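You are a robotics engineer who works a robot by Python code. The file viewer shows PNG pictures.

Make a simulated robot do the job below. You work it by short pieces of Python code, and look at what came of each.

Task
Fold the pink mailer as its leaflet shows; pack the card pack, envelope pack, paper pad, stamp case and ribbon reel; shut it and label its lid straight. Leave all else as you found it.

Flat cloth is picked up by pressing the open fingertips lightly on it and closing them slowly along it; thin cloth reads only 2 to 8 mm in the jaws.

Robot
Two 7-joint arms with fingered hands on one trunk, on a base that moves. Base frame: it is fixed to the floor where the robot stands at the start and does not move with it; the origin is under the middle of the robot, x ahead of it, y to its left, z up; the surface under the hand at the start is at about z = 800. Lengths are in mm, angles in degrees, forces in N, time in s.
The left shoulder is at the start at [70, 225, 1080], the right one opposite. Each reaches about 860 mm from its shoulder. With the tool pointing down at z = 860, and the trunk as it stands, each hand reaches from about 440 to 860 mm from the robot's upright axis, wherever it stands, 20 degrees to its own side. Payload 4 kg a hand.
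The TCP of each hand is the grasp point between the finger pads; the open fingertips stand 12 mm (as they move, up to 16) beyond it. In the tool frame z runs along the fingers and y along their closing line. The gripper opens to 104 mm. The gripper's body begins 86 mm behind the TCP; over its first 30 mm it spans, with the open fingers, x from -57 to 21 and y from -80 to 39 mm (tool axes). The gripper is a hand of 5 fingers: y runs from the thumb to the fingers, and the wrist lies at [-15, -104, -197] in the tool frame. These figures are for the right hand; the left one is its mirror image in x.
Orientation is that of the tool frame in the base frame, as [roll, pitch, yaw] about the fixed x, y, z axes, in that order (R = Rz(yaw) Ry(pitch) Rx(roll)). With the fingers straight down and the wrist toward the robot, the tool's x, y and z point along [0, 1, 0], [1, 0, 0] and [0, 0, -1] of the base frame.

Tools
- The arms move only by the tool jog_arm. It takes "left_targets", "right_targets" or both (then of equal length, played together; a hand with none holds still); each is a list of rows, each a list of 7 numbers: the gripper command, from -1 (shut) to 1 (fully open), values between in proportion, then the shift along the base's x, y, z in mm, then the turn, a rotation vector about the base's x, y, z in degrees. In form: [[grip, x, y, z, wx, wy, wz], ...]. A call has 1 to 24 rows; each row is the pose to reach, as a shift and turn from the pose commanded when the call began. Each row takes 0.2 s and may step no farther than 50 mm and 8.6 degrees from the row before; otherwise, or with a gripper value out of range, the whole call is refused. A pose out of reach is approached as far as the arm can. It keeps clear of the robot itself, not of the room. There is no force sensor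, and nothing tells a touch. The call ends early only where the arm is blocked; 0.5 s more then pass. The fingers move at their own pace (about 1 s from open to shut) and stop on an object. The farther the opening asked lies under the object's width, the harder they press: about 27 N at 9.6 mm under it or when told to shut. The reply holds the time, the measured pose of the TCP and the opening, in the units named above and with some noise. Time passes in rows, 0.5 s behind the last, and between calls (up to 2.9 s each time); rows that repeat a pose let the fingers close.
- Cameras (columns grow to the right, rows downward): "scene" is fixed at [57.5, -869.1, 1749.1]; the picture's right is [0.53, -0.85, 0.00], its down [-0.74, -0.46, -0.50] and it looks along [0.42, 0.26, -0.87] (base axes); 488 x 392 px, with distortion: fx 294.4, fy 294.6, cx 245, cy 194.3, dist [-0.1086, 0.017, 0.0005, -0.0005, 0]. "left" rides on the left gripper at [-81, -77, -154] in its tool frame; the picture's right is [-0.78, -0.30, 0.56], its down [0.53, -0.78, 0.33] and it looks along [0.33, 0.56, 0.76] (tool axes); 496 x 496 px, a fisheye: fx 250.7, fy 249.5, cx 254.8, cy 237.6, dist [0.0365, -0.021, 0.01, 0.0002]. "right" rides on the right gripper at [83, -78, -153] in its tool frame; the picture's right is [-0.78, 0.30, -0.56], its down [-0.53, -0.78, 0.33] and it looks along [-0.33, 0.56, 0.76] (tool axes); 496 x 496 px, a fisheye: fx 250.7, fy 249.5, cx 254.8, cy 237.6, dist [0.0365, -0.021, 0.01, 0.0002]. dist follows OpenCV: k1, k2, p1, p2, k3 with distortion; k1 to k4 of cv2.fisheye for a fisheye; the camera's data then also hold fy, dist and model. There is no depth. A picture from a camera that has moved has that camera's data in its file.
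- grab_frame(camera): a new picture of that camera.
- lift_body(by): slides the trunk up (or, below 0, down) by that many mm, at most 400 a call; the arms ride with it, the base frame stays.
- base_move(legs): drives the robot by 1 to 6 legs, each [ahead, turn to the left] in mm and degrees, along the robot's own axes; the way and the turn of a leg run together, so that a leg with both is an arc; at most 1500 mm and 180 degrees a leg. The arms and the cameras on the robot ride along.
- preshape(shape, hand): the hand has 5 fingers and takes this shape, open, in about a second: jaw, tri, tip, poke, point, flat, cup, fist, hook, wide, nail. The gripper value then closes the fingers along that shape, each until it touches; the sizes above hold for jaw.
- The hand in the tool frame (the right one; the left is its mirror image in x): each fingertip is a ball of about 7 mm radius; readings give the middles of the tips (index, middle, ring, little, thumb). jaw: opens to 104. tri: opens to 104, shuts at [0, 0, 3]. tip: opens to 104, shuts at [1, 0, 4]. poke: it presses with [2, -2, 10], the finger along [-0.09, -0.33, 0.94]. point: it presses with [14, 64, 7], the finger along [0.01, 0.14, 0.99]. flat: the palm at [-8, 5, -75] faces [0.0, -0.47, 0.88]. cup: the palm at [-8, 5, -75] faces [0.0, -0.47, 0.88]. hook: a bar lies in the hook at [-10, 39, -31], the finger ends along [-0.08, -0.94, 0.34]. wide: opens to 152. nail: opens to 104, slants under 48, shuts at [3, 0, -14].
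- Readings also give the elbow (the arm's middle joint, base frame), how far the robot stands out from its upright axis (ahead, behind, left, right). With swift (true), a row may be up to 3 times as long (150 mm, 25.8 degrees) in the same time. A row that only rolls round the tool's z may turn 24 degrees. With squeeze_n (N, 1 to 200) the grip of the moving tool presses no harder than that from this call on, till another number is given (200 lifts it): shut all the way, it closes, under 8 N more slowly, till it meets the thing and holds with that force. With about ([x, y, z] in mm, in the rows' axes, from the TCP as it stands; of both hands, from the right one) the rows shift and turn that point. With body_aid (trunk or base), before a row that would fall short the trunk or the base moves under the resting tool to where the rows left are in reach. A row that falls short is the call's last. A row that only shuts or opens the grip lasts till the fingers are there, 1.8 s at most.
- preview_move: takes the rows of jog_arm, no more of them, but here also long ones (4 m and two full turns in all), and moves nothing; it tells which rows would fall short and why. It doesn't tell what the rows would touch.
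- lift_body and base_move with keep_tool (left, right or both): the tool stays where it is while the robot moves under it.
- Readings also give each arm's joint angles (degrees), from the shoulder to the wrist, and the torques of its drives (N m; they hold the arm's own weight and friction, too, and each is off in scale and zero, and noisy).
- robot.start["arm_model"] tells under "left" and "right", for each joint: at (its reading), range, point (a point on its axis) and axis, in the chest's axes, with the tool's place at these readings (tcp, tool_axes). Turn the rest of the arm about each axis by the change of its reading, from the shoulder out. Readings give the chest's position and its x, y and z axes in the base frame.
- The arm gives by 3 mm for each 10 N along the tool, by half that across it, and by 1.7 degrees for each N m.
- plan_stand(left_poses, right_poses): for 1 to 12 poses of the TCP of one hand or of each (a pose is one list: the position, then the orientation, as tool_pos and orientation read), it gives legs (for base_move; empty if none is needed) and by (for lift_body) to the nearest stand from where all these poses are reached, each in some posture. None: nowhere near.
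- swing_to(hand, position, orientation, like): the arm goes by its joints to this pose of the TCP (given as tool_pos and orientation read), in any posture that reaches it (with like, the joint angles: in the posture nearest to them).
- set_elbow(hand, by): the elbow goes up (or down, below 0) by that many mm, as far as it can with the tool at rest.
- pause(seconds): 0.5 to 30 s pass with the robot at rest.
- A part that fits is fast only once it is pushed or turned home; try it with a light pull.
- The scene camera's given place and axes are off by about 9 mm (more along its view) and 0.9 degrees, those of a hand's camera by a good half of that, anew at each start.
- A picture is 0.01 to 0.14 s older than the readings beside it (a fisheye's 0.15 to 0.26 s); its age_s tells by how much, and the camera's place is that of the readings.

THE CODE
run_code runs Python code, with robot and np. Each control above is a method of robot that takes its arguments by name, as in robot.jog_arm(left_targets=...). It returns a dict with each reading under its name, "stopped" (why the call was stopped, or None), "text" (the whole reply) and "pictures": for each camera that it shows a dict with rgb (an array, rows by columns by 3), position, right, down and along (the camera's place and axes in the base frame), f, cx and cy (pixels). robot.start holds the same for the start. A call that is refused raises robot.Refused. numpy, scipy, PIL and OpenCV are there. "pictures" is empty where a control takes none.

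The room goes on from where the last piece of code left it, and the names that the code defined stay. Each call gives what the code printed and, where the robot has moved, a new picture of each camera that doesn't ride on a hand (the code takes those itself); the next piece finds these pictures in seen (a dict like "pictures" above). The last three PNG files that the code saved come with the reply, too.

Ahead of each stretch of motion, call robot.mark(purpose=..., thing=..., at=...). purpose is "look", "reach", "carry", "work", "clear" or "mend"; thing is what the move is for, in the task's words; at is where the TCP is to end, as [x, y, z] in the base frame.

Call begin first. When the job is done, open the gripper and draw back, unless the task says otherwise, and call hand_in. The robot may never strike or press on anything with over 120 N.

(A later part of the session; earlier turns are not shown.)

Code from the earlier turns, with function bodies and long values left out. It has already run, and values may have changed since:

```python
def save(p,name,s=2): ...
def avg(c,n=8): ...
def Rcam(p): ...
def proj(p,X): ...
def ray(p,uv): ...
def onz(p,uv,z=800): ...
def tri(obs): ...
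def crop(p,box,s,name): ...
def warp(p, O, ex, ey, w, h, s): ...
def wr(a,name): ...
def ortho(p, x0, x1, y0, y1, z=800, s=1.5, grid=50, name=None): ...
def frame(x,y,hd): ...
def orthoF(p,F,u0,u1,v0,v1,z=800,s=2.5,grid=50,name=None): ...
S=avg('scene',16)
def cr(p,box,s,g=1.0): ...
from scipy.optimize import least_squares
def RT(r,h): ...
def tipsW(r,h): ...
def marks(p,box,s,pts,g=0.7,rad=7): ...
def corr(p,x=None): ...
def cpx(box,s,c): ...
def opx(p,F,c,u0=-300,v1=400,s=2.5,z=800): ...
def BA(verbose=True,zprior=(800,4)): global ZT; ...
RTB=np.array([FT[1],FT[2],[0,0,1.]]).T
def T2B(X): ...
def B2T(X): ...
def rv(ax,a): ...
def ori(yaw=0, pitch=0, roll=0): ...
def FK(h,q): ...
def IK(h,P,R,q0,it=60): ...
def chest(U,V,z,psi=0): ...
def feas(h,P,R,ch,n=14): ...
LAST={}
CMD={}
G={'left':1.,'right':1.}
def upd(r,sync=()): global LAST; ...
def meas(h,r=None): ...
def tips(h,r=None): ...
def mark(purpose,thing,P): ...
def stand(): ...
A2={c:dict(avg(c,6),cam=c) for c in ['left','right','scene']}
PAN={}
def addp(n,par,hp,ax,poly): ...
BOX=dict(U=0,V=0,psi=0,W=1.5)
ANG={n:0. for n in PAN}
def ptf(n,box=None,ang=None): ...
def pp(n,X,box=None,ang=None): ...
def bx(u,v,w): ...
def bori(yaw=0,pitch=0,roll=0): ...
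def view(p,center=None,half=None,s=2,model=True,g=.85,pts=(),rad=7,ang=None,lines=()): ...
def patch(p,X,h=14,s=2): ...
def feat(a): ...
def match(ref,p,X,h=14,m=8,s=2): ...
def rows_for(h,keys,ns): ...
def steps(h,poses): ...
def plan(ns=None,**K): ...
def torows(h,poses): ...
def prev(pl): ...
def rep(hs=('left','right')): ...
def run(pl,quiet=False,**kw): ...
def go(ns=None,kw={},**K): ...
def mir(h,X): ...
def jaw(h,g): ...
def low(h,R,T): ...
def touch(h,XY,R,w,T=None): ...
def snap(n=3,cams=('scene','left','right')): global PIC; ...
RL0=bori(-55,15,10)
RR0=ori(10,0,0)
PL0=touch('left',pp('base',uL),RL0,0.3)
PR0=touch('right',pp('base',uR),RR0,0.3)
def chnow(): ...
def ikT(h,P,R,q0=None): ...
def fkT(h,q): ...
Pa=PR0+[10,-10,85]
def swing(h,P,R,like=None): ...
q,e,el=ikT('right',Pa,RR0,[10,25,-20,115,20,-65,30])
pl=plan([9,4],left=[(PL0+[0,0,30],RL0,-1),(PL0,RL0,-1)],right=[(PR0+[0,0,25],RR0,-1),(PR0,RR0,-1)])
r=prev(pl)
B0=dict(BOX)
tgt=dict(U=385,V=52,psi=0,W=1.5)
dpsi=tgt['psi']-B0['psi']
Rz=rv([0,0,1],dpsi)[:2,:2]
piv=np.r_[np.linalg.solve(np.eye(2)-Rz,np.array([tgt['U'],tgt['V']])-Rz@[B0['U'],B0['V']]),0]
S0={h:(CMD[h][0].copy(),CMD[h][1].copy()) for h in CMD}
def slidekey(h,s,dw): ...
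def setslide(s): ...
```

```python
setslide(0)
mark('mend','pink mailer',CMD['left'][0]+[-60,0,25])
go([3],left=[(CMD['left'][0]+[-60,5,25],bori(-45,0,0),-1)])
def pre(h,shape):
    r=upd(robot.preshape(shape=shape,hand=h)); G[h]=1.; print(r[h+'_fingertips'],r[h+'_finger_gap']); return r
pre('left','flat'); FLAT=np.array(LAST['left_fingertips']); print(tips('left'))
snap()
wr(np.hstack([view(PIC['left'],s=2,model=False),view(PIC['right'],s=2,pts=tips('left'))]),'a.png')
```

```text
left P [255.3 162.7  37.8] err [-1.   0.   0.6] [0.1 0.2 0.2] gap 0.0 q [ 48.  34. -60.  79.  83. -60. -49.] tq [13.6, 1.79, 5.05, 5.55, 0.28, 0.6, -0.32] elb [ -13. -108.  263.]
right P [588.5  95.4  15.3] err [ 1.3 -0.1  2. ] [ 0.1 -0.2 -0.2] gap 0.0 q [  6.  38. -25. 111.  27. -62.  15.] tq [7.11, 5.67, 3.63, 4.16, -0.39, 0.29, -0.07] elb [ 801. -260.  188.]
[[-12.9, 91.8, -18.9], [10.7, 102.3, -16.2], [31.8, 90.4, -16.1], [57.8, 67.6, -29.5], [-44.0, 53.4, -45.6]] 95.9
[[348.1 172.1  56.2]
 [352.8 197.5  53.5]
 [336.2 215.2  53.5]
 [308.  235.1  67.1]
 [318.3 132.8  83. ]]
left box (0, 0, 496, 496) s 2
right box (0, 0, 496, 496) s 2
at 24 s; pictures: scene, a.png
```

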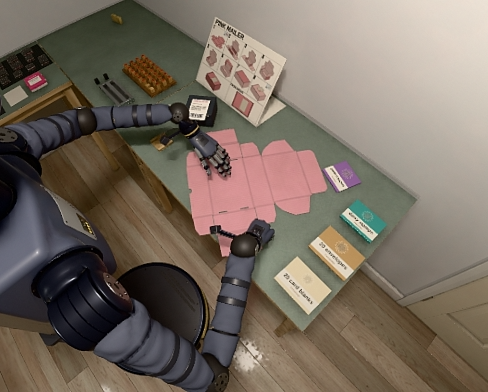

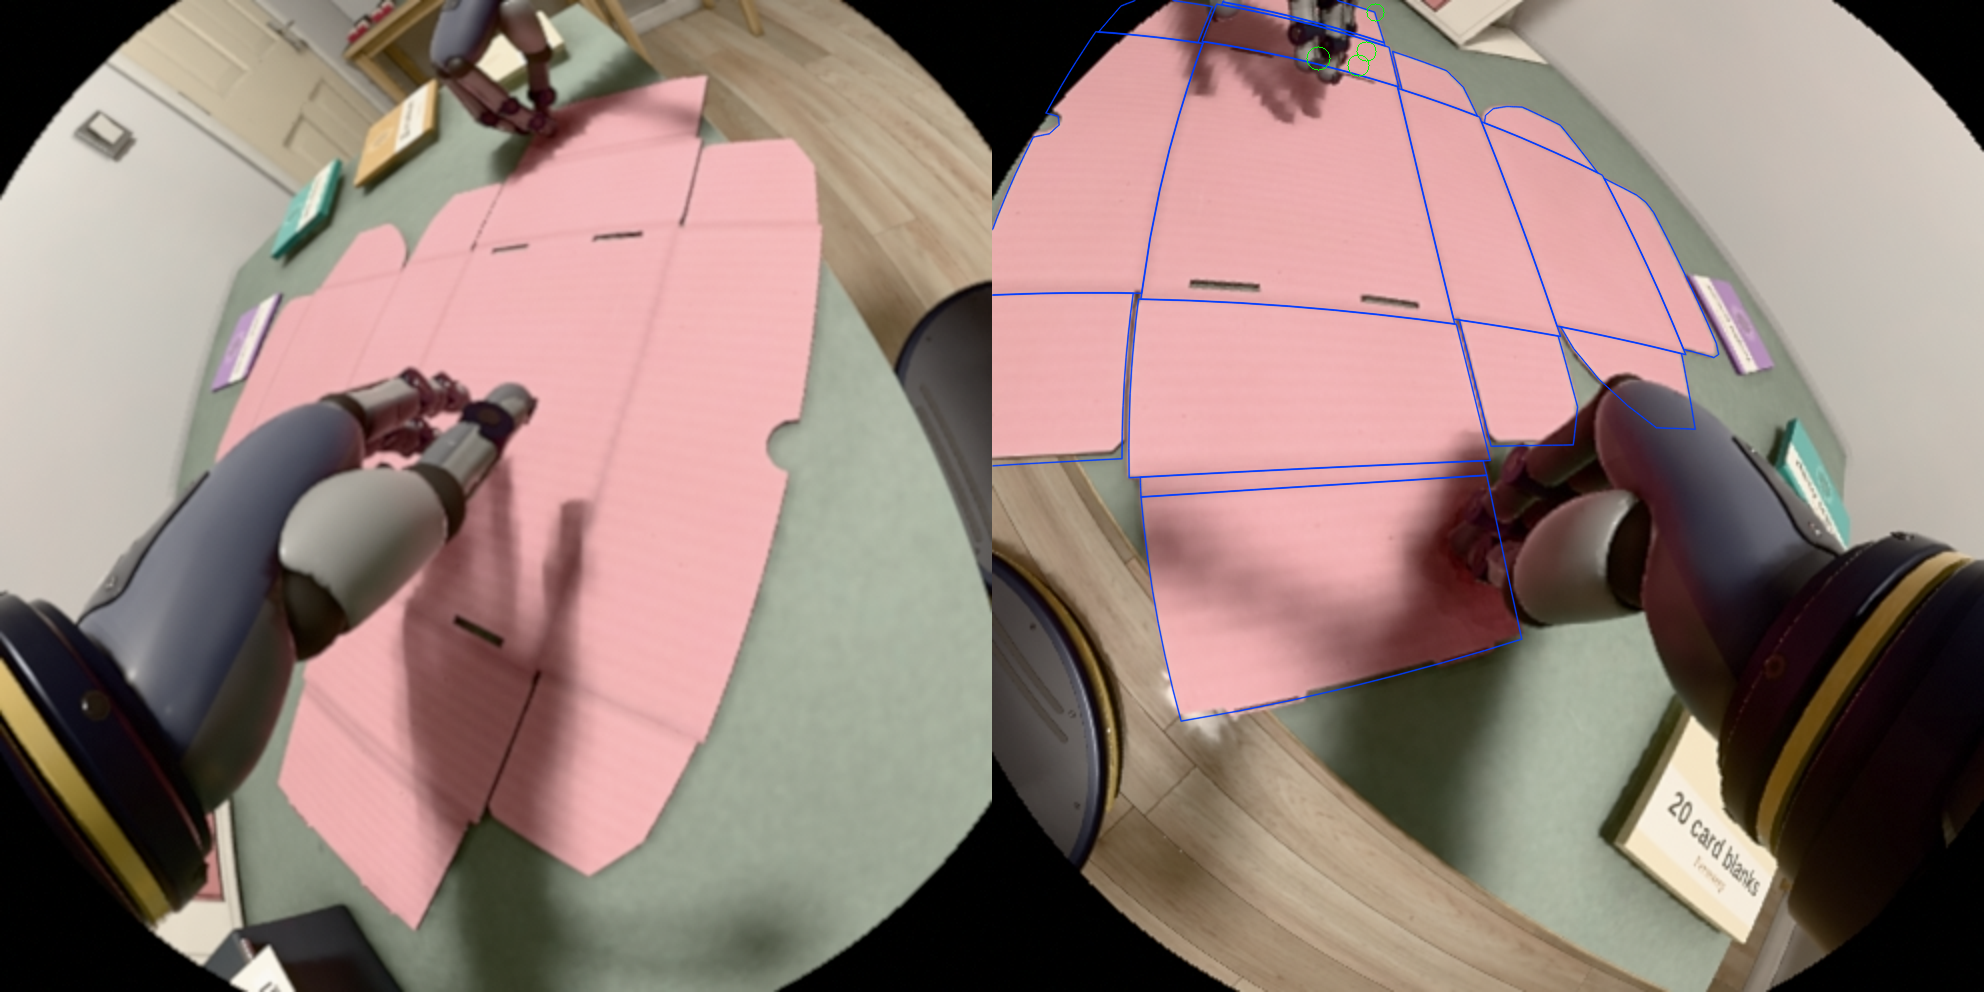

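```python
def attip(R,tip,X): return np.array(X,float)-R@np.array(tip,float)
RL=bori(-45,4,3.5); print((FLAT@RL.T))
PL=attip(RL,FLAT[1],bx(-35,12,8.5-3))
mark('reach','pink mailer',PL)
go([2,2],left=[(PL+[0,0,10],RL,1),(PL,RL,1)]); print(tips('left'))
piv=np.array([588,97,0.]); S0={h:(CMD[h][0].copy(),CMD[h][1].copy()) for h in CMD}
def slidekey(h,s,dw=0):
    Rz=rv([0,0,1],dpsi*s); return (piv+Rz@(S0[h][0]-piv)+[0,0,dw],Rz@S0[h][1],None)
mark('work','pink mailer',slidekey('left',1)[0])
go([2,2],left=[slidekey('left',s) for s in(.1,.22)])
setslide(.22); snap(); print(tips('left'))
wr(np.hstack([view(PIC['left'],s=2),view(PIC['right'],s=2)]),'a.png')
```

```text
[[ 91.1   7.2  24.4]
 [ 95.9  32.8  23.9]
 [ 79.4  50.5  24.3]
 [ 50.4  69.4  37.6]
 [ 59.7 -33.8  46.4]]
left P [241.8 173.3 -17.2] err [ 0.3 -0.1  1.2] [ 0.2  0.3 -0.1] gap 95.9 q [ 43.  32. -59.  71.  87. -51. -63.] tq [12.3, 2.12, 4.98, 6.07, 0.53, 0.7, -0.38] elb [ -12. -122.  245.]
right P [588.5  95.5  15.2] err [1.4 0.  1.9] [ 0.  -0.1 -0.2] gap 0.0 q [  6.  37. -25. 111.  27. -62.  16.] tq [6.99, 5.84, 3.55, 4.32, -0.3, 0.27, -0.07] elb [ 801. -260.  188.]
[[336.6 181.4  13. ]
 [342.  206.4  10.6]
 [327.9 226.2  15.6]
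 [301.5 241.4  26.7]
 [303.2 143.   30.8]]
left P [234.8 131.7 -17.7] err [-0.   0.9  0.7] [0.5 0.2 0. ] gap 95.9 q [ 37.  40. -60.  85.  79. -44. -48.] tq [10.98, 3.71, 5.18, 6.44, 0.26, 0.8, -0.29] elb [ -45. -160.  246.]
right P [588.6  95.4  15.3] err [ 1.4 -0.1  2. ] [ 0.  -0.1 -0.2] gap 0.0 q [  6.  37. -25. 111.  27. -62.  16.] tq [6.98, 5.88, 3.36, 4.32, -0.31, 0.31, -0.04] elb [ 801. -260.  188.]
[[327.8 151.2  12.8]
 [330.6 176.5  10.7]
 [313.7 194.7  15.6]
 [285.6 206.4  26.7]
 [300.5 109.3  29.8]]
left box (0, 0, 496, 496) s 2
right box (0, 0, 496, 496) s 2
at 26 s; pictures: scene, a.png
```

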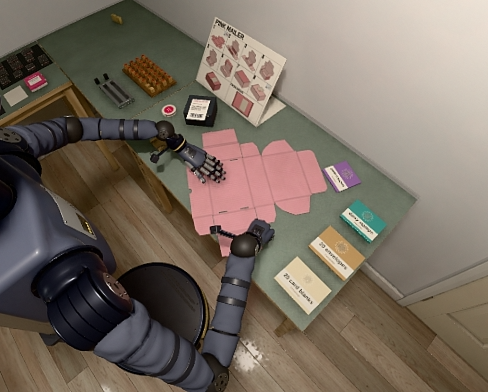

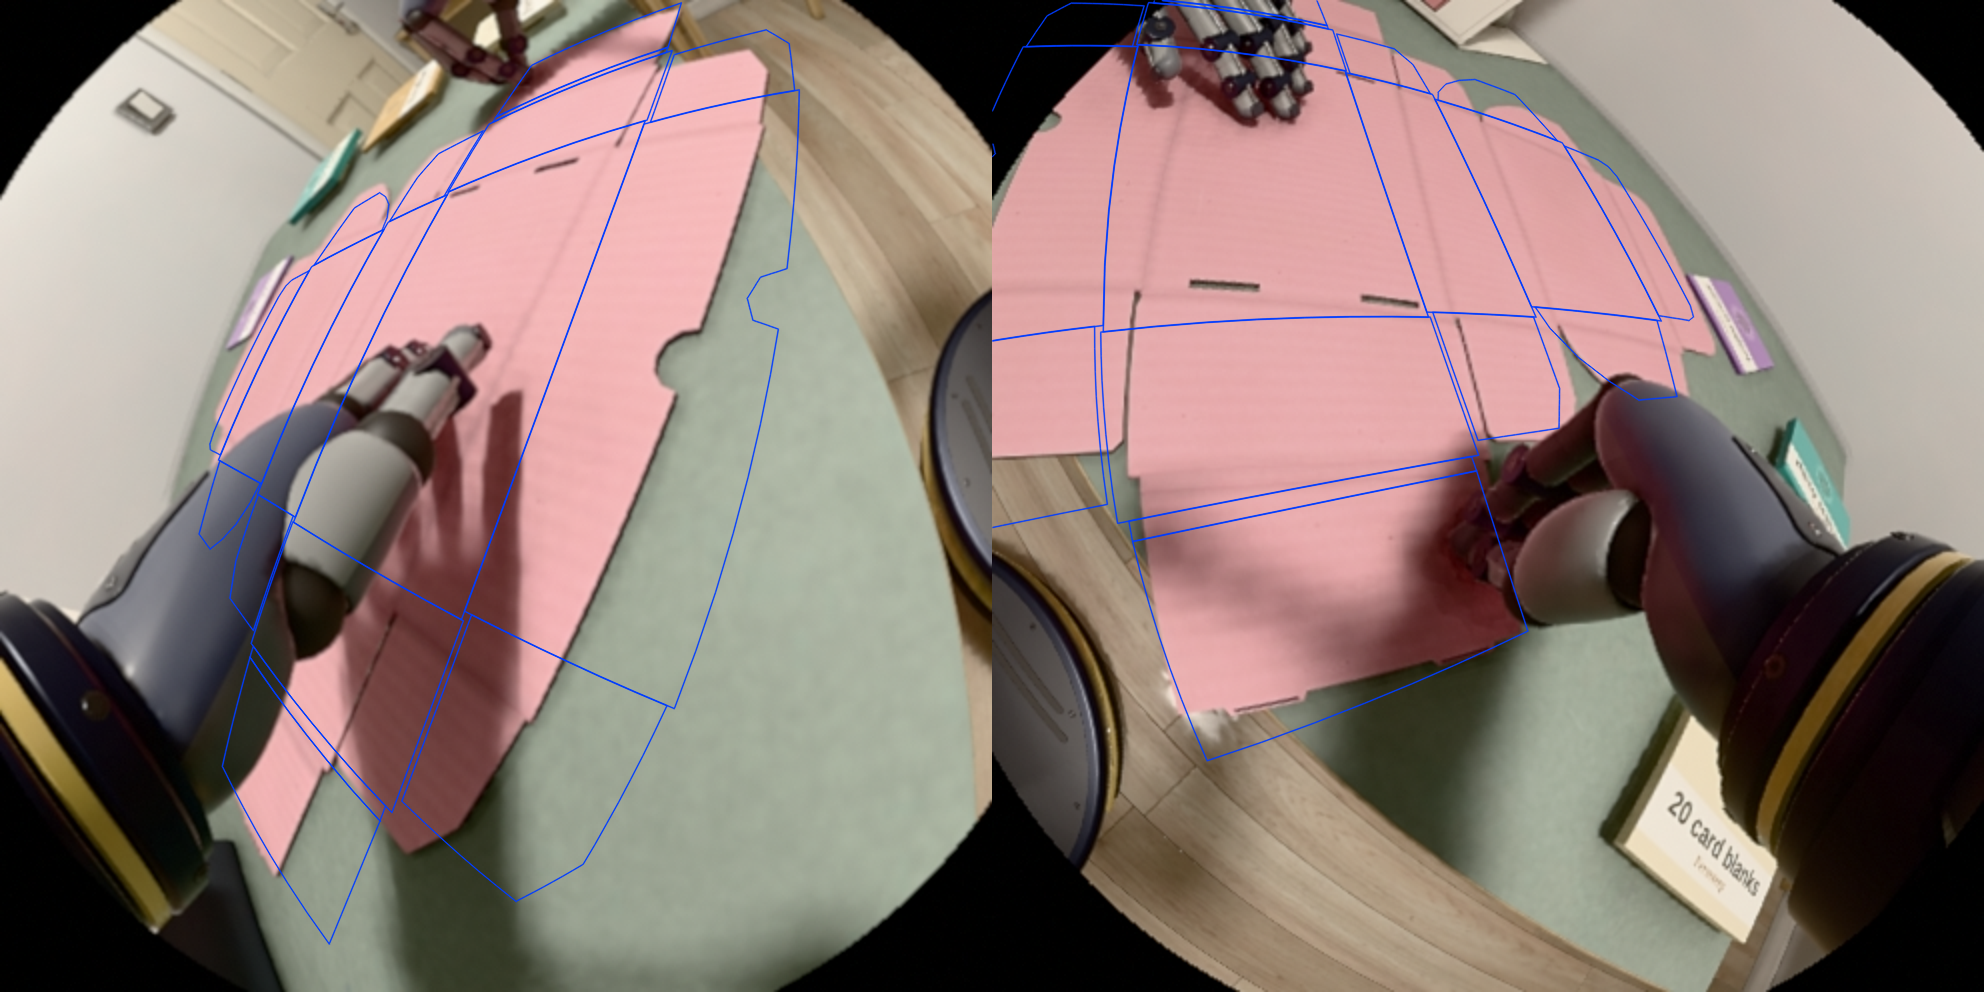

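```python
setslide(0); FLAT=np.array(LAST['left_fingertips']); print(FLAT)
RL=CMD['left'][1]; Xm=CMD['left'][0]+RL@FLAT[1]
RL=rv(RL[:,1],-4)@RL if (rv(RL[:,1],-4)@RL@FLAT[2])[2]<(RL@FLAT[2])[2] else rv(RL[:,1],4)@RL
PL=attip(RL,FLAT[1],Xm+[0,0,-7])
mark('mend','pink mailer',PL)
go([2],left=[(PL,RL,1)],right=[(CMD['right'][0]+[0,0,1.0],CMD['right'][1],-1)]); print(tips('left'))
S0={h:(CMD[h][0].copy(),CMD[h][1].copy()) for h in CMD}
mark('work','pink mailer',slidekey('left',1)[0])
go([3],left=[slidekey('left',.12)])
setslide(.12); snap(); print(tips('left'))
wr(np.hstack([view(PIC['left'],s=2),view(PIC['right'],s=2)]),'a.png')
```

```text
[[-12.3  95.9 -24.8]
 [ 10.2 107.1 -20.3]
 [ 33.4  97.9 -24.3]
 [ 55.   76.5 -35.4]
 [-40.7  57.  -46.6]]
left P [236.1 129.7 -22. ] err [0.8 0.2 2.7] [ 0.3 -0.5  0. ] gap 95.9 q [ 37.  39. -59.  81.  84. -47. -51.] tq [8.86, 2.74, 3.45, 5.49, 0.19, 0.27, -0.45] elb [ -40. -157.  242.]
right P [588.5  95.5  15.2] err [1.4 0.  0.9] [ 0.1 -0.2 -0.2] gap 0.0 q [  6.  37. -25. 111.  27. -62.  16.] tq [7.01, 5.59, 3.33, 4.67, -0.15, 0.21, -0.06] elb [ 801. -260.  188.]
[[328.  150.8  10.5]
 [330.8 176.9   8.8]
 [314.1 194.4   9.8]
 [285.7 207.   19. ]
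 [299.8 110.3  29.3]]
left P [235.2 107.3 -21.8] err [1.3 1.2 2.9] [ 0.7 -1.   0.4] gap 95.9 q [ 33.  42. -59.  88.  79. -43. -42.] tq [7.4, 5.12, 2.89, 5.24, -0.01, -0.29, -0.5] elb [ -53. -178.  243.]
right P [588.7  95.4  15.2] err [ 1.5 -0.1  0.9] [ 0.  -0.1 -0.3] gap 0.0 q [  6.  37. -25. 111.  27. -62.  16.] tq [6.81, 6.0, 3.4, 4.65, -0.17, 0.29, -0.07] elb [ 801. -260.  188.]
[[325.1 134.9  11.7]
 [326.2 160.4   9. ]
 [308.  177.4  11.1]
 [278.7 187.8  20.1]
 [299.8  92.3  30. ]]
left box (0, 0, 496, 496) s 2
right box (0, 0, 496, 496) s 2
at 28 s; pictures: scene, a.png
```

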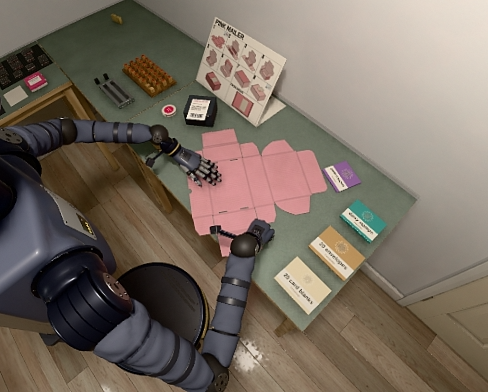

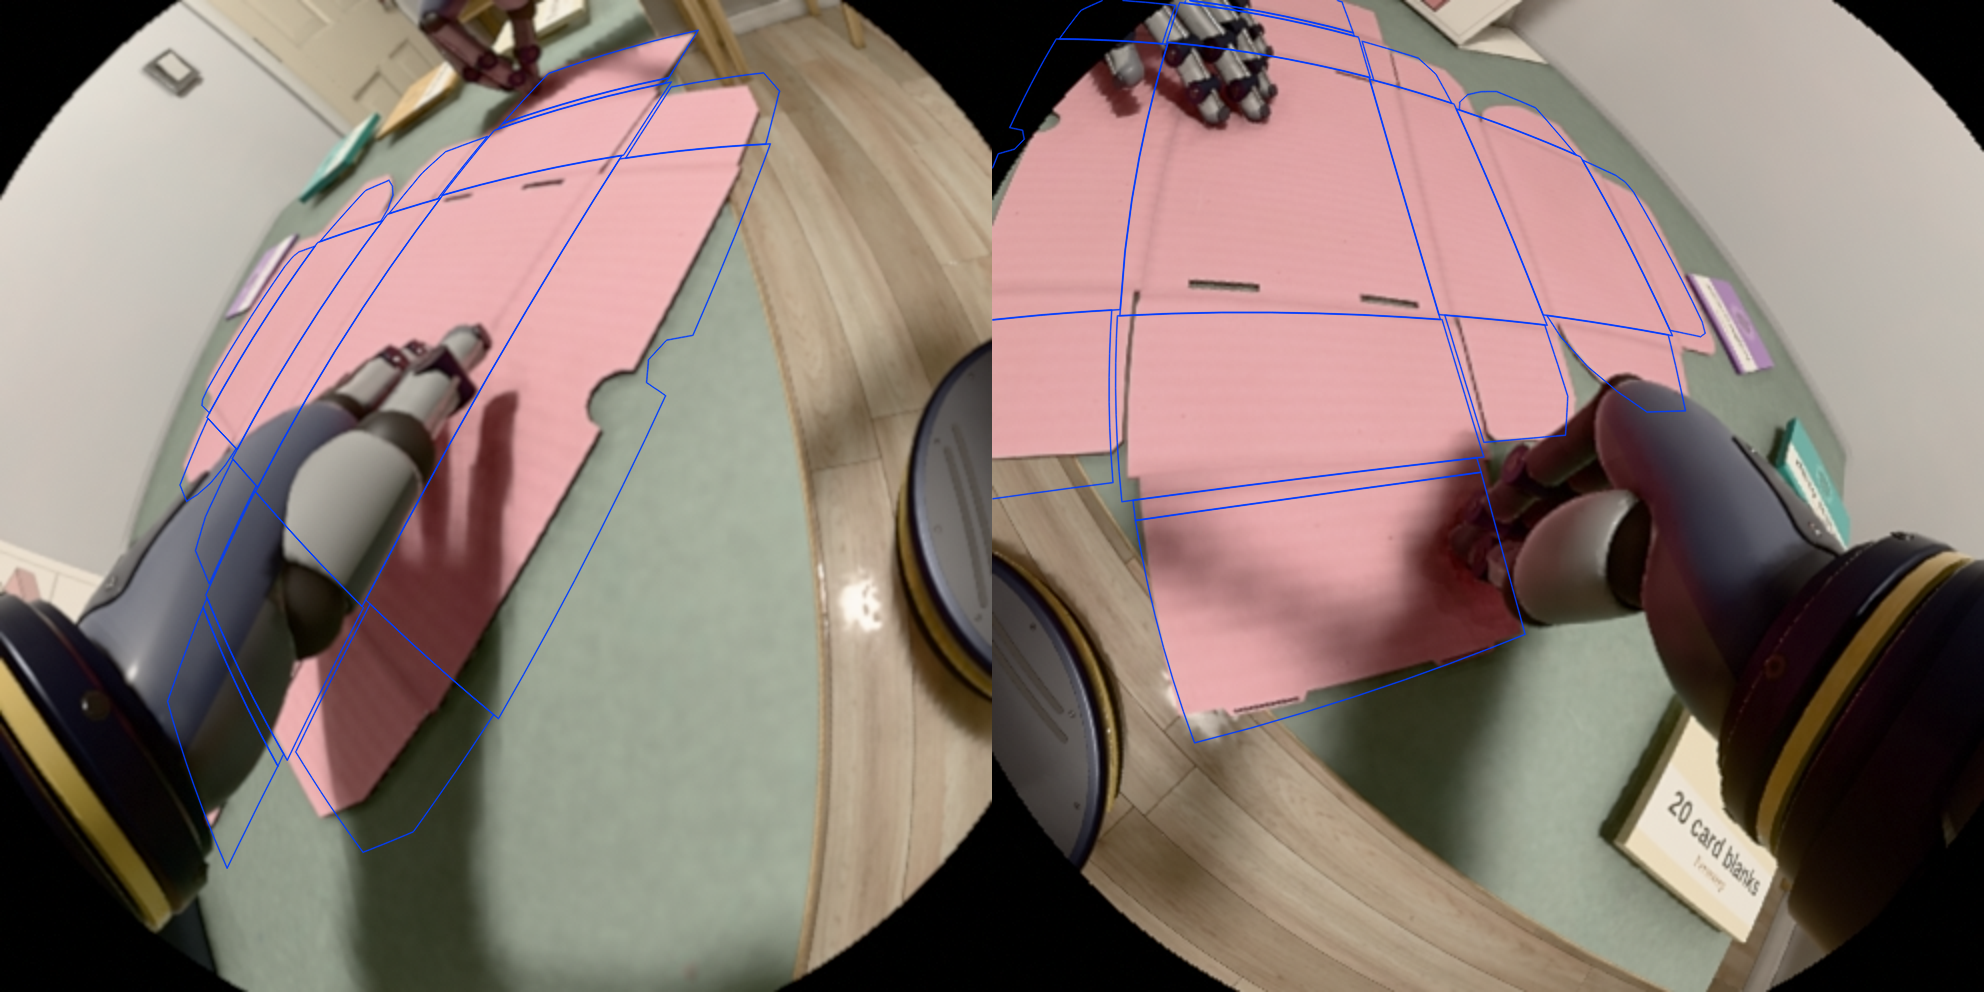

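```python
setslide(0)
edge=np.array([143,273.9]); en=np.array([23,66.5])/np.hypot(23,66.5); ey=-np.degrees(np.arctan2(en[0],en[1])); print(ey)
RW=bori(ey,-10,0)
Pw=bx(*(edge-en*12),45)
mark('reach','pink mailer',bx(*(edge-en*12),0))
PL=CMD['left'][0]+rv([0,0,1],BOX['psi'])@[-8,32,0]; RL=CMD['left'][1]
pl=plan([2,7],right=[(CMD['right'][0]+[3,15,30],rv([0,0,1],-10)@CMD['right'][1],-1),(Pw,RW,-.5)],left=[(CMD['left'][0]*.7+PL*.3+[0,0,5],RL,1),(PL,RL,1)])
r=prev(pl)
if 'short' not in r['text']:
    run(pl); pre('right','nail')
    go([4],right=[(Pw+[0,0,-20],RW,-.15)])
    print(LAST['right_fingertips'],tips('right'),tips('left'))
    snap(6)
    wr(np.hstack([view(PIC['left'],meas('right')[0],50,10,model=False,g=.7,pts=tips('right')),view(PIC['right'],(250,280),125,4,pts=tips('right'))]),'a.png')
```

```text
-19.07869453709739
11 rows: every row is in reach
left fingertips at the last pose, as now bent (base frame): [[506.0, -483.0, 807.0], [531.0, -490.0, 804.0], [551.0, -478.0, 806.0], [569.0, -452.0, 816.0], [471.0, -447.0, 826.0]]
right fingertips at the last pose, as now bent (base frame): [[598.0, -798.0, 840.0], [582.0, -805.0, 842.0], [567.0, -813.0, 844.0], [555.0, -822.0, 856.0], [591.0, -800.0, 845.0]]
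left P [245.2 135.8 -23.4] err [ 1.3 -1.7  1.3] [ 0.7 -1.  -0.3] gap 95.9 q [ 37.  38. -59.  82.  80. -45. -46.] tq [11.31, 3.39, 4.17, 4.92, -0.13, 0.59, -0.24] elb [ -34. -154.  235.]
right P [617.3 328.2  44.5] err [ 0.3 -0.  -0.5] [ 0.  -0.  -0.1] gap 24.2 q [ 54.   4. -20.  39.  -5. -78.  63.] tq [18.15, 0.91, 0.45, 6.46, -0.57, 0.16, -0.04] elb [622. -32. 269.]
[[-0.4, 57.8, 2.7], [-9.1, -2.8, -43.8], [-26.0, -6.6, -53.6], [-36.2, -8.9, -57.9], [0.4, -59.2, 2.0]] 98.5
left P [244.9 138.9 -21.7] err [1.  1.4 3. ] [ 0.8 -0.7  0.2] gap 95.9 q [ 37.  38. -59.  82.  80. -45. -45.] tq [8.69, 3.24, 2.81, 4.62, -0.17, 0.0, -0.4] elb [ -33. -153.  236.]
right P [617.9 327.8  25.9] err [ 0.9 -0.4  0.9] [ 0.1 -0.1  0.1] gap 45.8 q [ 54.   4. -20.  35.  -6. -74.  64.] tq [18.81, 0.25, 0.03, 6.35, -0.56, 0.1, 0.02] elb [617. -32. 271.]
[[0.8, 29.0, -12.9], [-8.6, -3.1, -47.8], [-25.2, -7.3, -56.3], [-37.3, -7.2, -61.6], [1.0, -29.9, -13.5]] [[641.2 348.   33.6]
 [627.4 324.4  73.5]
 [635.9 309.9  82.6]
 [644.3 301.2  87.8]
 [596.3 311.4  44.3]] [[335.5 165.6  11.1]
 [336.7 192.2   8. ]
 [318.1 208.5  10.2]
 [288.9 219.2  20.1]
 [309.6 123.6  29.8]]
left box (126, 39, 226, 139) s 10
right box (125, 155, 375, 405) s 4
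at 34 s; pictures: scene, a.png
```

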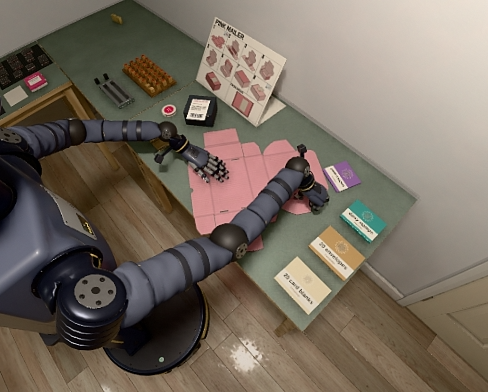

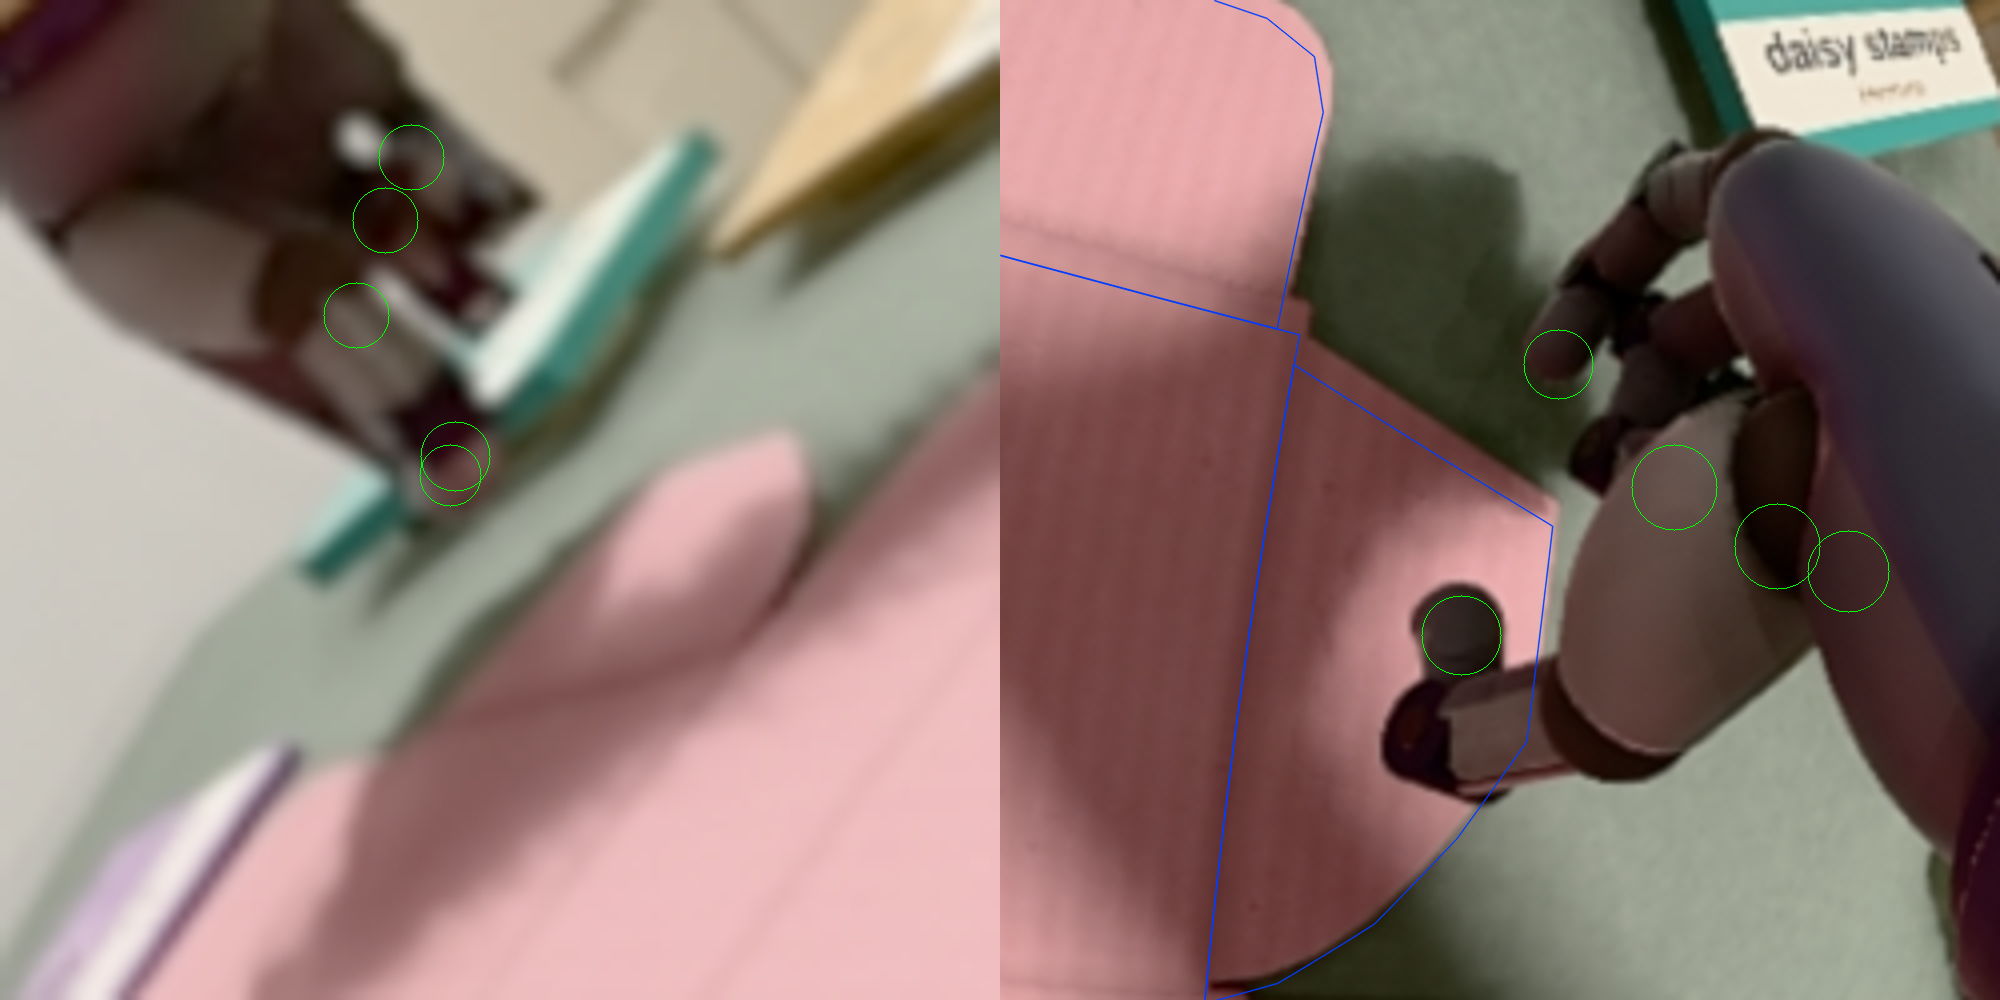

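```python
from scipy.ndimage import map_coordinates
from matplotlib.path import Path as _P
```

```text
Traceback (most recent call last):
  File "code23", line 3, in <module>
    from matplotlib.path import Path as _P
ModuleNotFoundError: No module named 'matplotlib'
at 34 s; pictures: none, as the robot has not moved
```

```python
from scipy.ndimage import map_coordinates
def inpoly(P,poly):
    x,y=P[:,0],P[:,1]; ins=np.zeros(len(P),bool); n=len(poly)
    for i in range(n):
        a,b=poly[i],poly[(i+1)%n]
        if a[1]!=b[1]: ins^=((a[1]>y)!=(b[1]>y))&(x<(b[0]-a[0])*(y-a[1])/(b[1]-a[1])+a[0])
    return ins
def hidden(X,camT,skip,box=None,ang=None):
    hid=np.zeros(len(X),bool)
    for n in PAN:
        if n==skip: continue
        R,t=ptf(n,box,ang); a=(X-t)@R; c=(camT-t)@R
        s=a[:,2]/(a[:,2]-c[2]+1e-9); Q=a+(c-a)*s[:,None]
        hid|=(s*np.linalg.norm(c-a,axis=1)>4)&(s<1)&inpoly(Q,PAN[n]['poly'])
    return hid
def samples(n,step=10):
    P=PAN[n]['poly']; out=[];tan=[]
    for i in range(len(P)):
        a,b=P[i],P[(i+1)%len(P)]; l=np.linalg.norm(b-a); k=int(l//step)
        for s in (np.arange(k)+.5)/max(k,1): out.append(a+(b-a)*s); tan.append((b-a)/l)
    return np.array(out).reshape(-1,3),np.array(tan).reshape(-1,3)
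def getp(k,box,ang): return box[k] if k in box else ang[k]
def apply(keys,x):
    b=dict(BOX);a=dict(ANG)
    for k,v in zip(keys,x): (b if k in b else a)[k]=float(v)
    return b,a
def autofit(pics,keys,panels=None,rng_=(7,4,2.5),lum=False,thr=.03):
    panels=panels or list(PAN)
    for rg in rng_:
        M=[]
        for p in pics:
            q=corr(p); im=q['rgb'].astype(float); F=(im[...,0]-im[...,1])/(im[...,0]+im[...,1]+25)
            if lum: F=np.log(im.mean(-1)+15)*.6
            camT=B2T(q['position'])
            for n in panels:
                s,t=samples(n)
                if not len(s): continue
                X=pp(n,s); uv=proj(q,T2B(X)); d=proj(q,T2B(pp(n,s+t)))-uv; d/=np.linalg.norm(d,axis=1)[:,None]; nn=np.c_[-d[:,1],d[:,0]]
                ok=~hidden(X,camT,n)&(uv>8).all(1)&(uv[:,0]<im.shape[1]-8)&(uv[:,1]<im.shape[0]-8)&((T2B(X)-q['position'])@q['along']>10)
                o=np.arange(-rg-1.5,rg+1.51,.25)
                pr=np.mean([map_coordinates(F,(uv[:,None,::-1]+o[None,:,None]*nn[:,None,::-1]+k*d[:,None,::-1]).transpose(2,0,1),order=1) for k in(-1,0,1)],0)
                g=np.abs(pr[:,6:]-pr[:,:-6]); oo=o[3:-3]; j=g.argmax(1); gm=g.max(1)
                ok&=(gm>thr)&(j>0)&(j<len(oo)-1)
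                if not lum: ok&=(pr.min(1)<.01)&(pr.max(1)>.07)
                if ok.any(): M.append((q,n,s[ok],(uv+oo[j][:,None]*nn)[ok],nn[ok]))
        x0=np.array([getp(k,BOX,ANG) for k in keys],float)
        def f(x):
            b,a=apply(keys,x); return np.concatenate([((proj(q,T2B(pp(n,s,b,a)))-uv)*nn).sum(1) for q,n,s,uv,nn in M]+[(x-x0)*.02])
        so=least_squares(f,x0,loss='cauchy',f_scale=rg/5); b,a=apply(keys,so.x); BOX.update(b);ANG.update(a)
    print({k:round(float(v),1) for k,v in zip(keys,so.x)},len(so.fun),'med',np.median(np.abs(so.fun)).round(2))
def manfit(ob,keys,w=.02):
    x0=np.array([getp(k,BOX,ANG) for k in keys],float); ob=[(corr(p),n,X,np.array(uv,float)) for p,n,X,uv in ob]
    def f(x):
        b,a=apply(keys,x); return np.concatenate([proj(q,T2B(pp(n,X,b,a)))-uv for q,n,X,uv in ob]+[(x-x0)*w])
    so=least_squares(f,x0); b,a=apply(keys,so.x); BOX.update(b);ANG.update(a)
    print({k:round(float(v),1) for k,v in zip(keys,so.x)},so.fun[:-len(keys)].round(1))
BOX['U']+=3;BOX['V']+=6
autofit([PIC[c] for c in('scene','left','right')],['U','V','psi'])
wr(np.hstack([view(PIC['left'],s=2),view(PIC['right'],s=2,pts=tips('right'))]),'a.png')
```

```text
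{'U': 366.3, 'V': 179.2, 'psi': -31.4} 328 med 0.99
left box (0, 0, 496, 496) s 2
right box (0, 0, 496, 496) s 2
at 34 s; pictures: a.png
```

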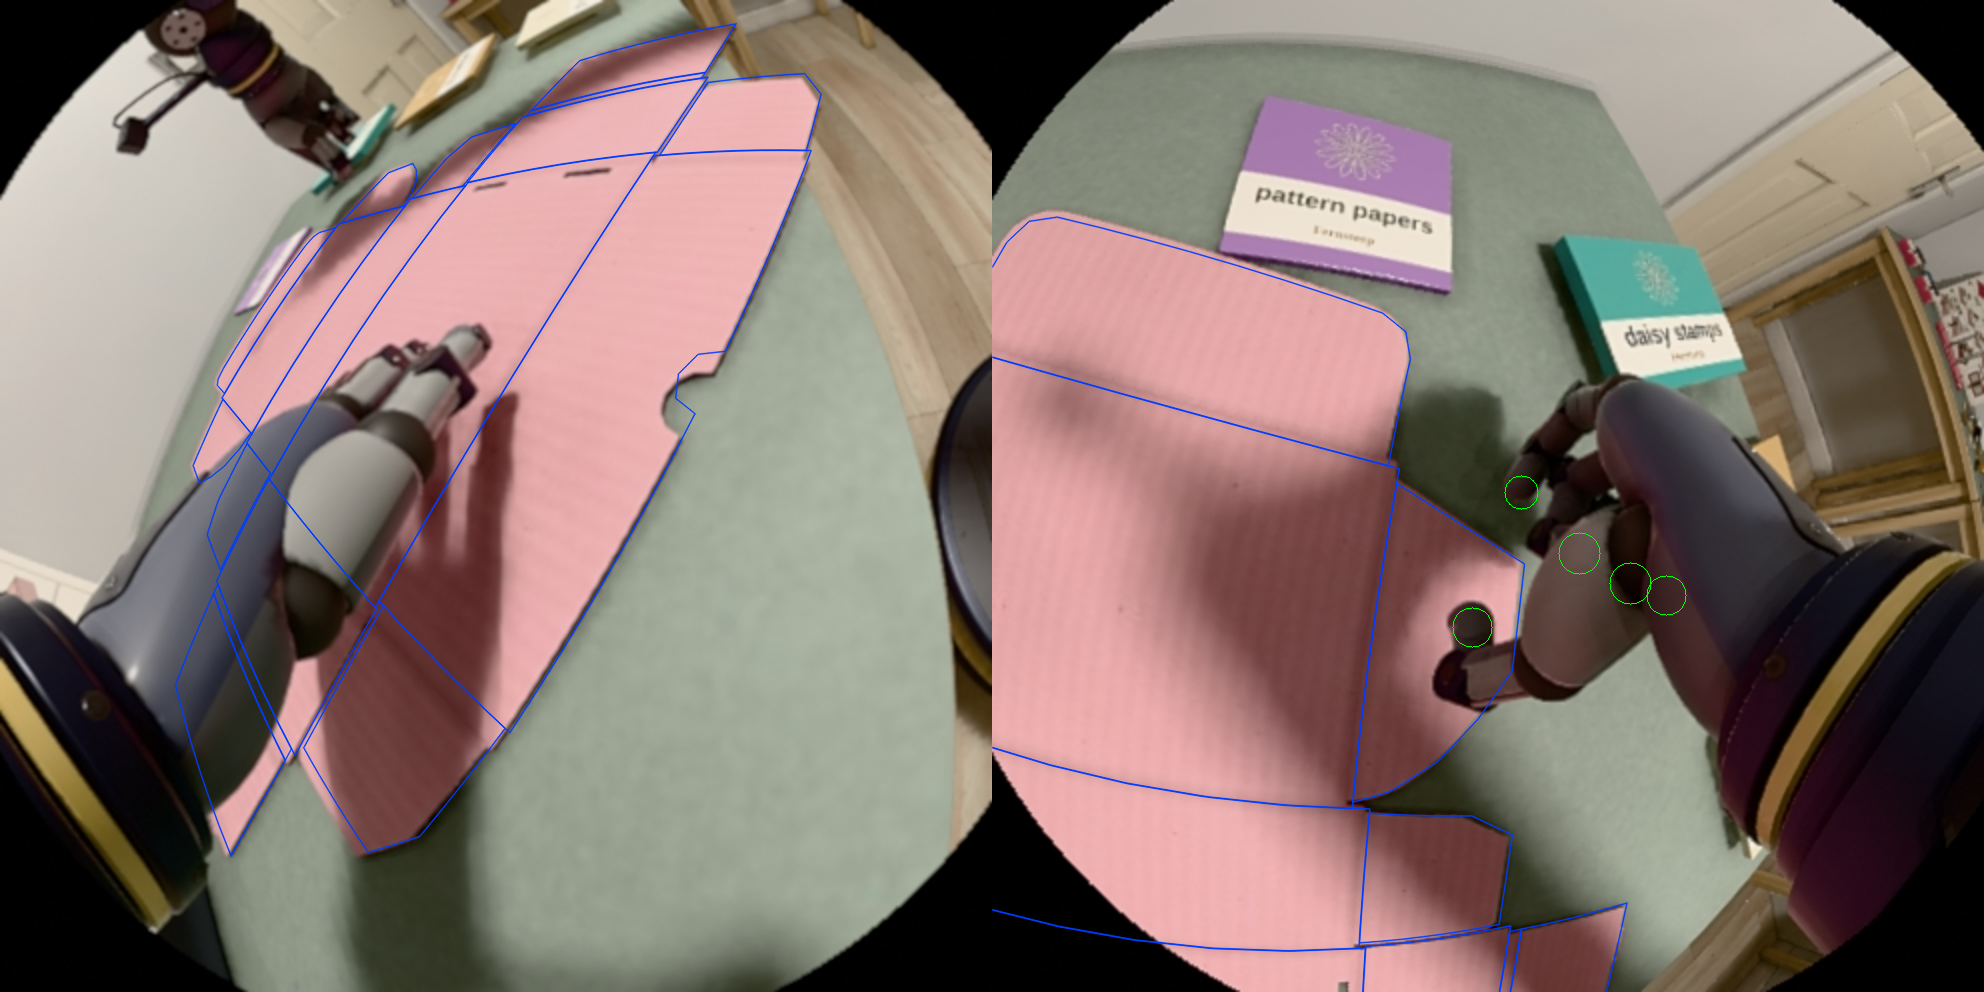

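```python
for nm,p in [('S0',S),('A2s',A2['scene']),('A2l',A2['left']),('A2r',A2['right']),('s',PIC['scene']),('l',PIC['left']),('r',PIC['right'])]:
    BOX.update(U=362,V=179,psi=-31.6); print(nm,end=' '); autofit([p],['U','V','psi'],rng_=(9,6,4,2.5))
```

```text
S0 {'U': 362.4, 'V': 177.5, 'psi': -31.6} 149 med 0.64
A2s {'U': 358.7, 'V': 180.1, 'psi': -31.7} 148 med 0.49
A2l {'U': 360.8, 'V': 178.1, 'psi': -31.8} 142 med 0.54
A2r {'U': 361.7, 'V': 178.0, 'psi': -31.7} 129 med 0.45
s {'U': 361.0, 'V': 184.8, 'psi': -31.9} 149 med 0.72
l {'U': 361.8, 'V': 181.4, 'psi': -31.9} 134 med 1.0
r {'U': 365.6, 'V': 183.7, 'psi': -32.1} 62 med 0.57
at 34 s; pictures: none, as the robot has not moved
```

```python
def autofit(pics,keys,panels=None,rng_=(7,4,2.5),thr=.03):
    panels=panels or list(PAN)
    for rg in rng_:
        M=[]
        for ip,p in enumerate(pics):
            q=corr(p); im=q['rgb'].astype(float); F=(im[...,0]-im[...,1])/(im[...,0]+im[...,1]+25); F2=im[...,0]-im[...,1]
            camT=B2T(q['position'])
            for n in panels:
                s,t=samples(n,8)
                if not len(s): continue
                X=pp(n,s); uv=proj(q,T2B(X)); d=proj(q,T2B(pp(n,s+t)))-uv; d/=np.linalg.norm(d,axis=1)[:,None]; nn=np.c_[-d[:,1],d[:,0]]
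                cen=proj(q,T2B(pp(n,s+(PAN[n]['poly'].mean(0)-s)*.05))); nn*=np.sign(((uv-cen)*nn).sum(1))[:,None]
                ok=~hidden(X,camT,n)&(uv>8).all(1)&(uv[:,0]<im.shape[1]-8)&(uv[:,1]<im.shape[0]-8)&((T2B(X)-q['position'])@q['along']>10)
                o=np.arange(-rg-1.5,rg+1.51,.25)
                pf=lambda F:np.mean([map_coordinates(F,(uv[:,None,::-1]+o[None,:,None]*nn[:,None,::-1]+k*d[:,None,::-1]).transpose(2,0,1),order=1) for k in(-1,0,1)],0)
                pr=pf(F); p2=pf(F2)
                g=p2[:,:-6]-p2[:,6:]; oo=o[3:-3]; j=g.argmax(1); gm=g.max(1)
                ok&=(gm>8)&(j>0)&(j<len(oo)-1)&(pr[:,-1]<.055)&(pr[:,0]>.075)
                if ok.any(): M.append((q,n,s[ok],(uv+oo[j][:,None]*nn)[ok],nn[ok],ip))
        x0=np.r_[[getp(k,BOX,ANG) for k in keys],np.zeros(len(pics))]; nk=len(keys)
        def f(x):
            b,a=apply(keys,x); return np.concatenate([((proj(q,T2B(pp(n,s,b,a)))-uv)*nn).sum(1)+x[nk+ip] for q,n,s,uv,nn,ip in M]+[(x-x0)[:nk]*.02,x[nk:]*2])
        so=least_squares(f,x0,loss='cauchy',f_scale=rg/3); b,a=apply(keys,so.x); BOX.update(b);ANG.update(a)
    print({k:round(float(v),1) for k,v in zip(keys,so.x)},'bias',so.x[nk:].round(1),len(so.fun),'med',np.median(np.abs(so.fun)).round(2))
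for nm,p in [('S0',S),('A2s',A2['scene']),('A2l',A2['left']),('A2r',A2['right']),('s',PIC['scene']),('l',PIC['left']),('r',PIC['right'])]:
    BOX.update(U=362,V=179,psi=-31.6); print(nm,end=' '); autofit([p],['U','V','psi'],rng_=(9,6,4,2.5))
a=orthoF(corr(PIC['right']),(T2B(bx(0,0,0))*[1,1,0],RTB@rv([0,0,1],BOX['psi'])[:,0],RTB@rv([0,0,1],BOX['psi'])[:,1]),-120,200,60,400,z=801.5,s=3.5,grid=20,name='a.png')
```

```text
S0 {'U': 360.2, 'V': 177.0, 'psi': -31.7} bias [0.1] 195 med 0.19
A2s {'U': 360.2, 'V': 177.0, 'psi': -31.7} bias [0.] 191 med 0.19
A2l {'U': 360.2, 'V': 177.1, 'psi': -31.8} bias [0.2] 204 med 0.17
A2r {'U': 360.3, 'V': 176.8, 'psi': -31.7} bias [0.] 172 med 0.22
s {'U': 361.9, 'V': 182.0, 'psi': -32.0} bias [0.] 173 med 0.19
l {'U': 363.5, 'V': 182.0, 'psi': -31.8} bias [0.8] 180 med 0.28
r {'U': 361.6, 'V': 183.2, 'psi': -32.2} bias [1.5] 69 med 0.53
at 34 s; pictures: a.png
```

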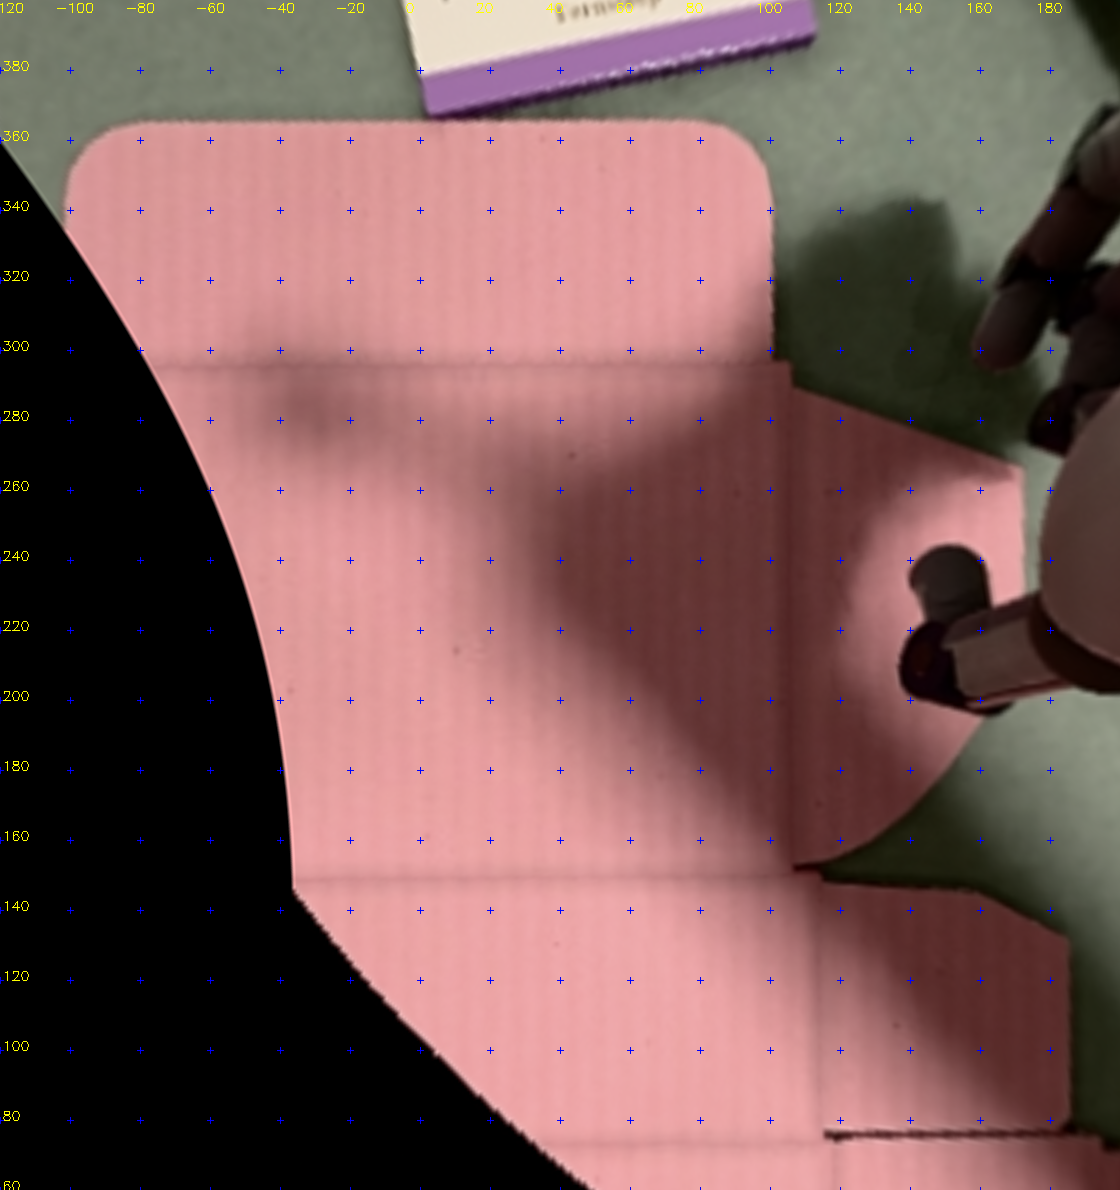

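```python
BOX.update(U=361.9,V=182.3,psi=-32.0)
def tob(X): R,t=ptf('base'); return (np.asarray(X)-t*[1,1,0])@R
NI=np.array(LAST['right_fingertips'][0]); RW=CMD['right'][1]
edge=np.array([143,275.])
mark('work','pink mailer',attip(RW,NI,bx(*(edge-en*4),8)))
go([3,2],right=[(attip(RW,NI,bx(*(edge+en*10),13)),RW),(attip(RW,NI,bx(*(edge+en*8),8)),RW)]); print(tob(tips('right')),LAST['right_fingertips'][0])
```

```text
left P [244.6 137.7 -21. ] err [0.7 0.2 3.7] [ 0.8 -0.8  0.2] gap 95.9 q [ 37.  38. -58.  82.  80. -45. -45.] tq [8.27, 4.04, 2.7, 4.54, -0.27, -0.11, -0.41] elb [ -33. -153.  236.]
right P [612.5 324.5   0.4] err [ 0.7 -0.1  0.1] [ 0.1 -0.   0. ] gap 44.5 q [ 54.   3. -21.  30.  -6. -70.  66.] tq [18.01, -0.09, -0.17, 6.14, -0.64, 0.15, 0.03] elb [610. -32. 276.]
[[146.1 282.5   9.8]
 [147.2 256.3  47.8]
 [161.5 247.3  55.6]
 [172.6 244.8  62.3]
 [127.9 227.6  19.8]] [0.9, 28.4, -14.5]
at 35 s; pictures: scene
```

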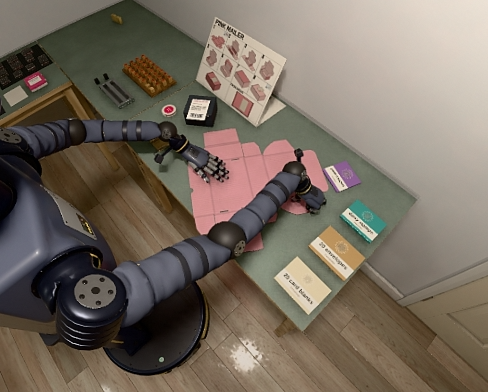

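```python
go([4],right=[(attip(RW,NI,bx(*(edge-en*6),7.3)),RW)]); print(tob(tips('right')),LAST['right_fingertips'][0])
snap(6)
wr(np.hstack([view(PIC['left'],tips('right')[0],50,10,model=False,g=.7),view(PIC['right'],tips('right')[0],50,10,g=.55,model=False)]),'a.png')
```

```text
left P [244.8 137.9 -20.5] err [1.  0.4 4.2] [ 1.  -1.1  0.1] gap 95.9 q [ 37.  38. -58.  82.  80. -45. -45.] tq [7.94, 3.81, 2.43, 4.56, -0.22, -0.07, -0.41] elb [ -33. -155.  235.]
right P [605.4 317.6   1.4] err [4.5 1.7 1.8] [ 0.3 -0.3 -0.1] gap 46.6 q [ 51.   3. -21.  36.  -7. -73.  66.] tq [17.0, -2.57, 0.12, 5.64, 0.46, -0.16, -0.07] elb [611. -41. 260.]
[[144.4 275.6   9.2]
 [144.7 246.4  48.8]
 [158.9 237.4  56.7]
 [170.  234.8  63.4]
 [125.4 217.9  20.7]] [1.2, 31.5, -13.2]
left box (130, 44, 230, 144) s 10
right box (212, 192, 312, 292) s 10
at 36 s; pictures: scene, a.png
```

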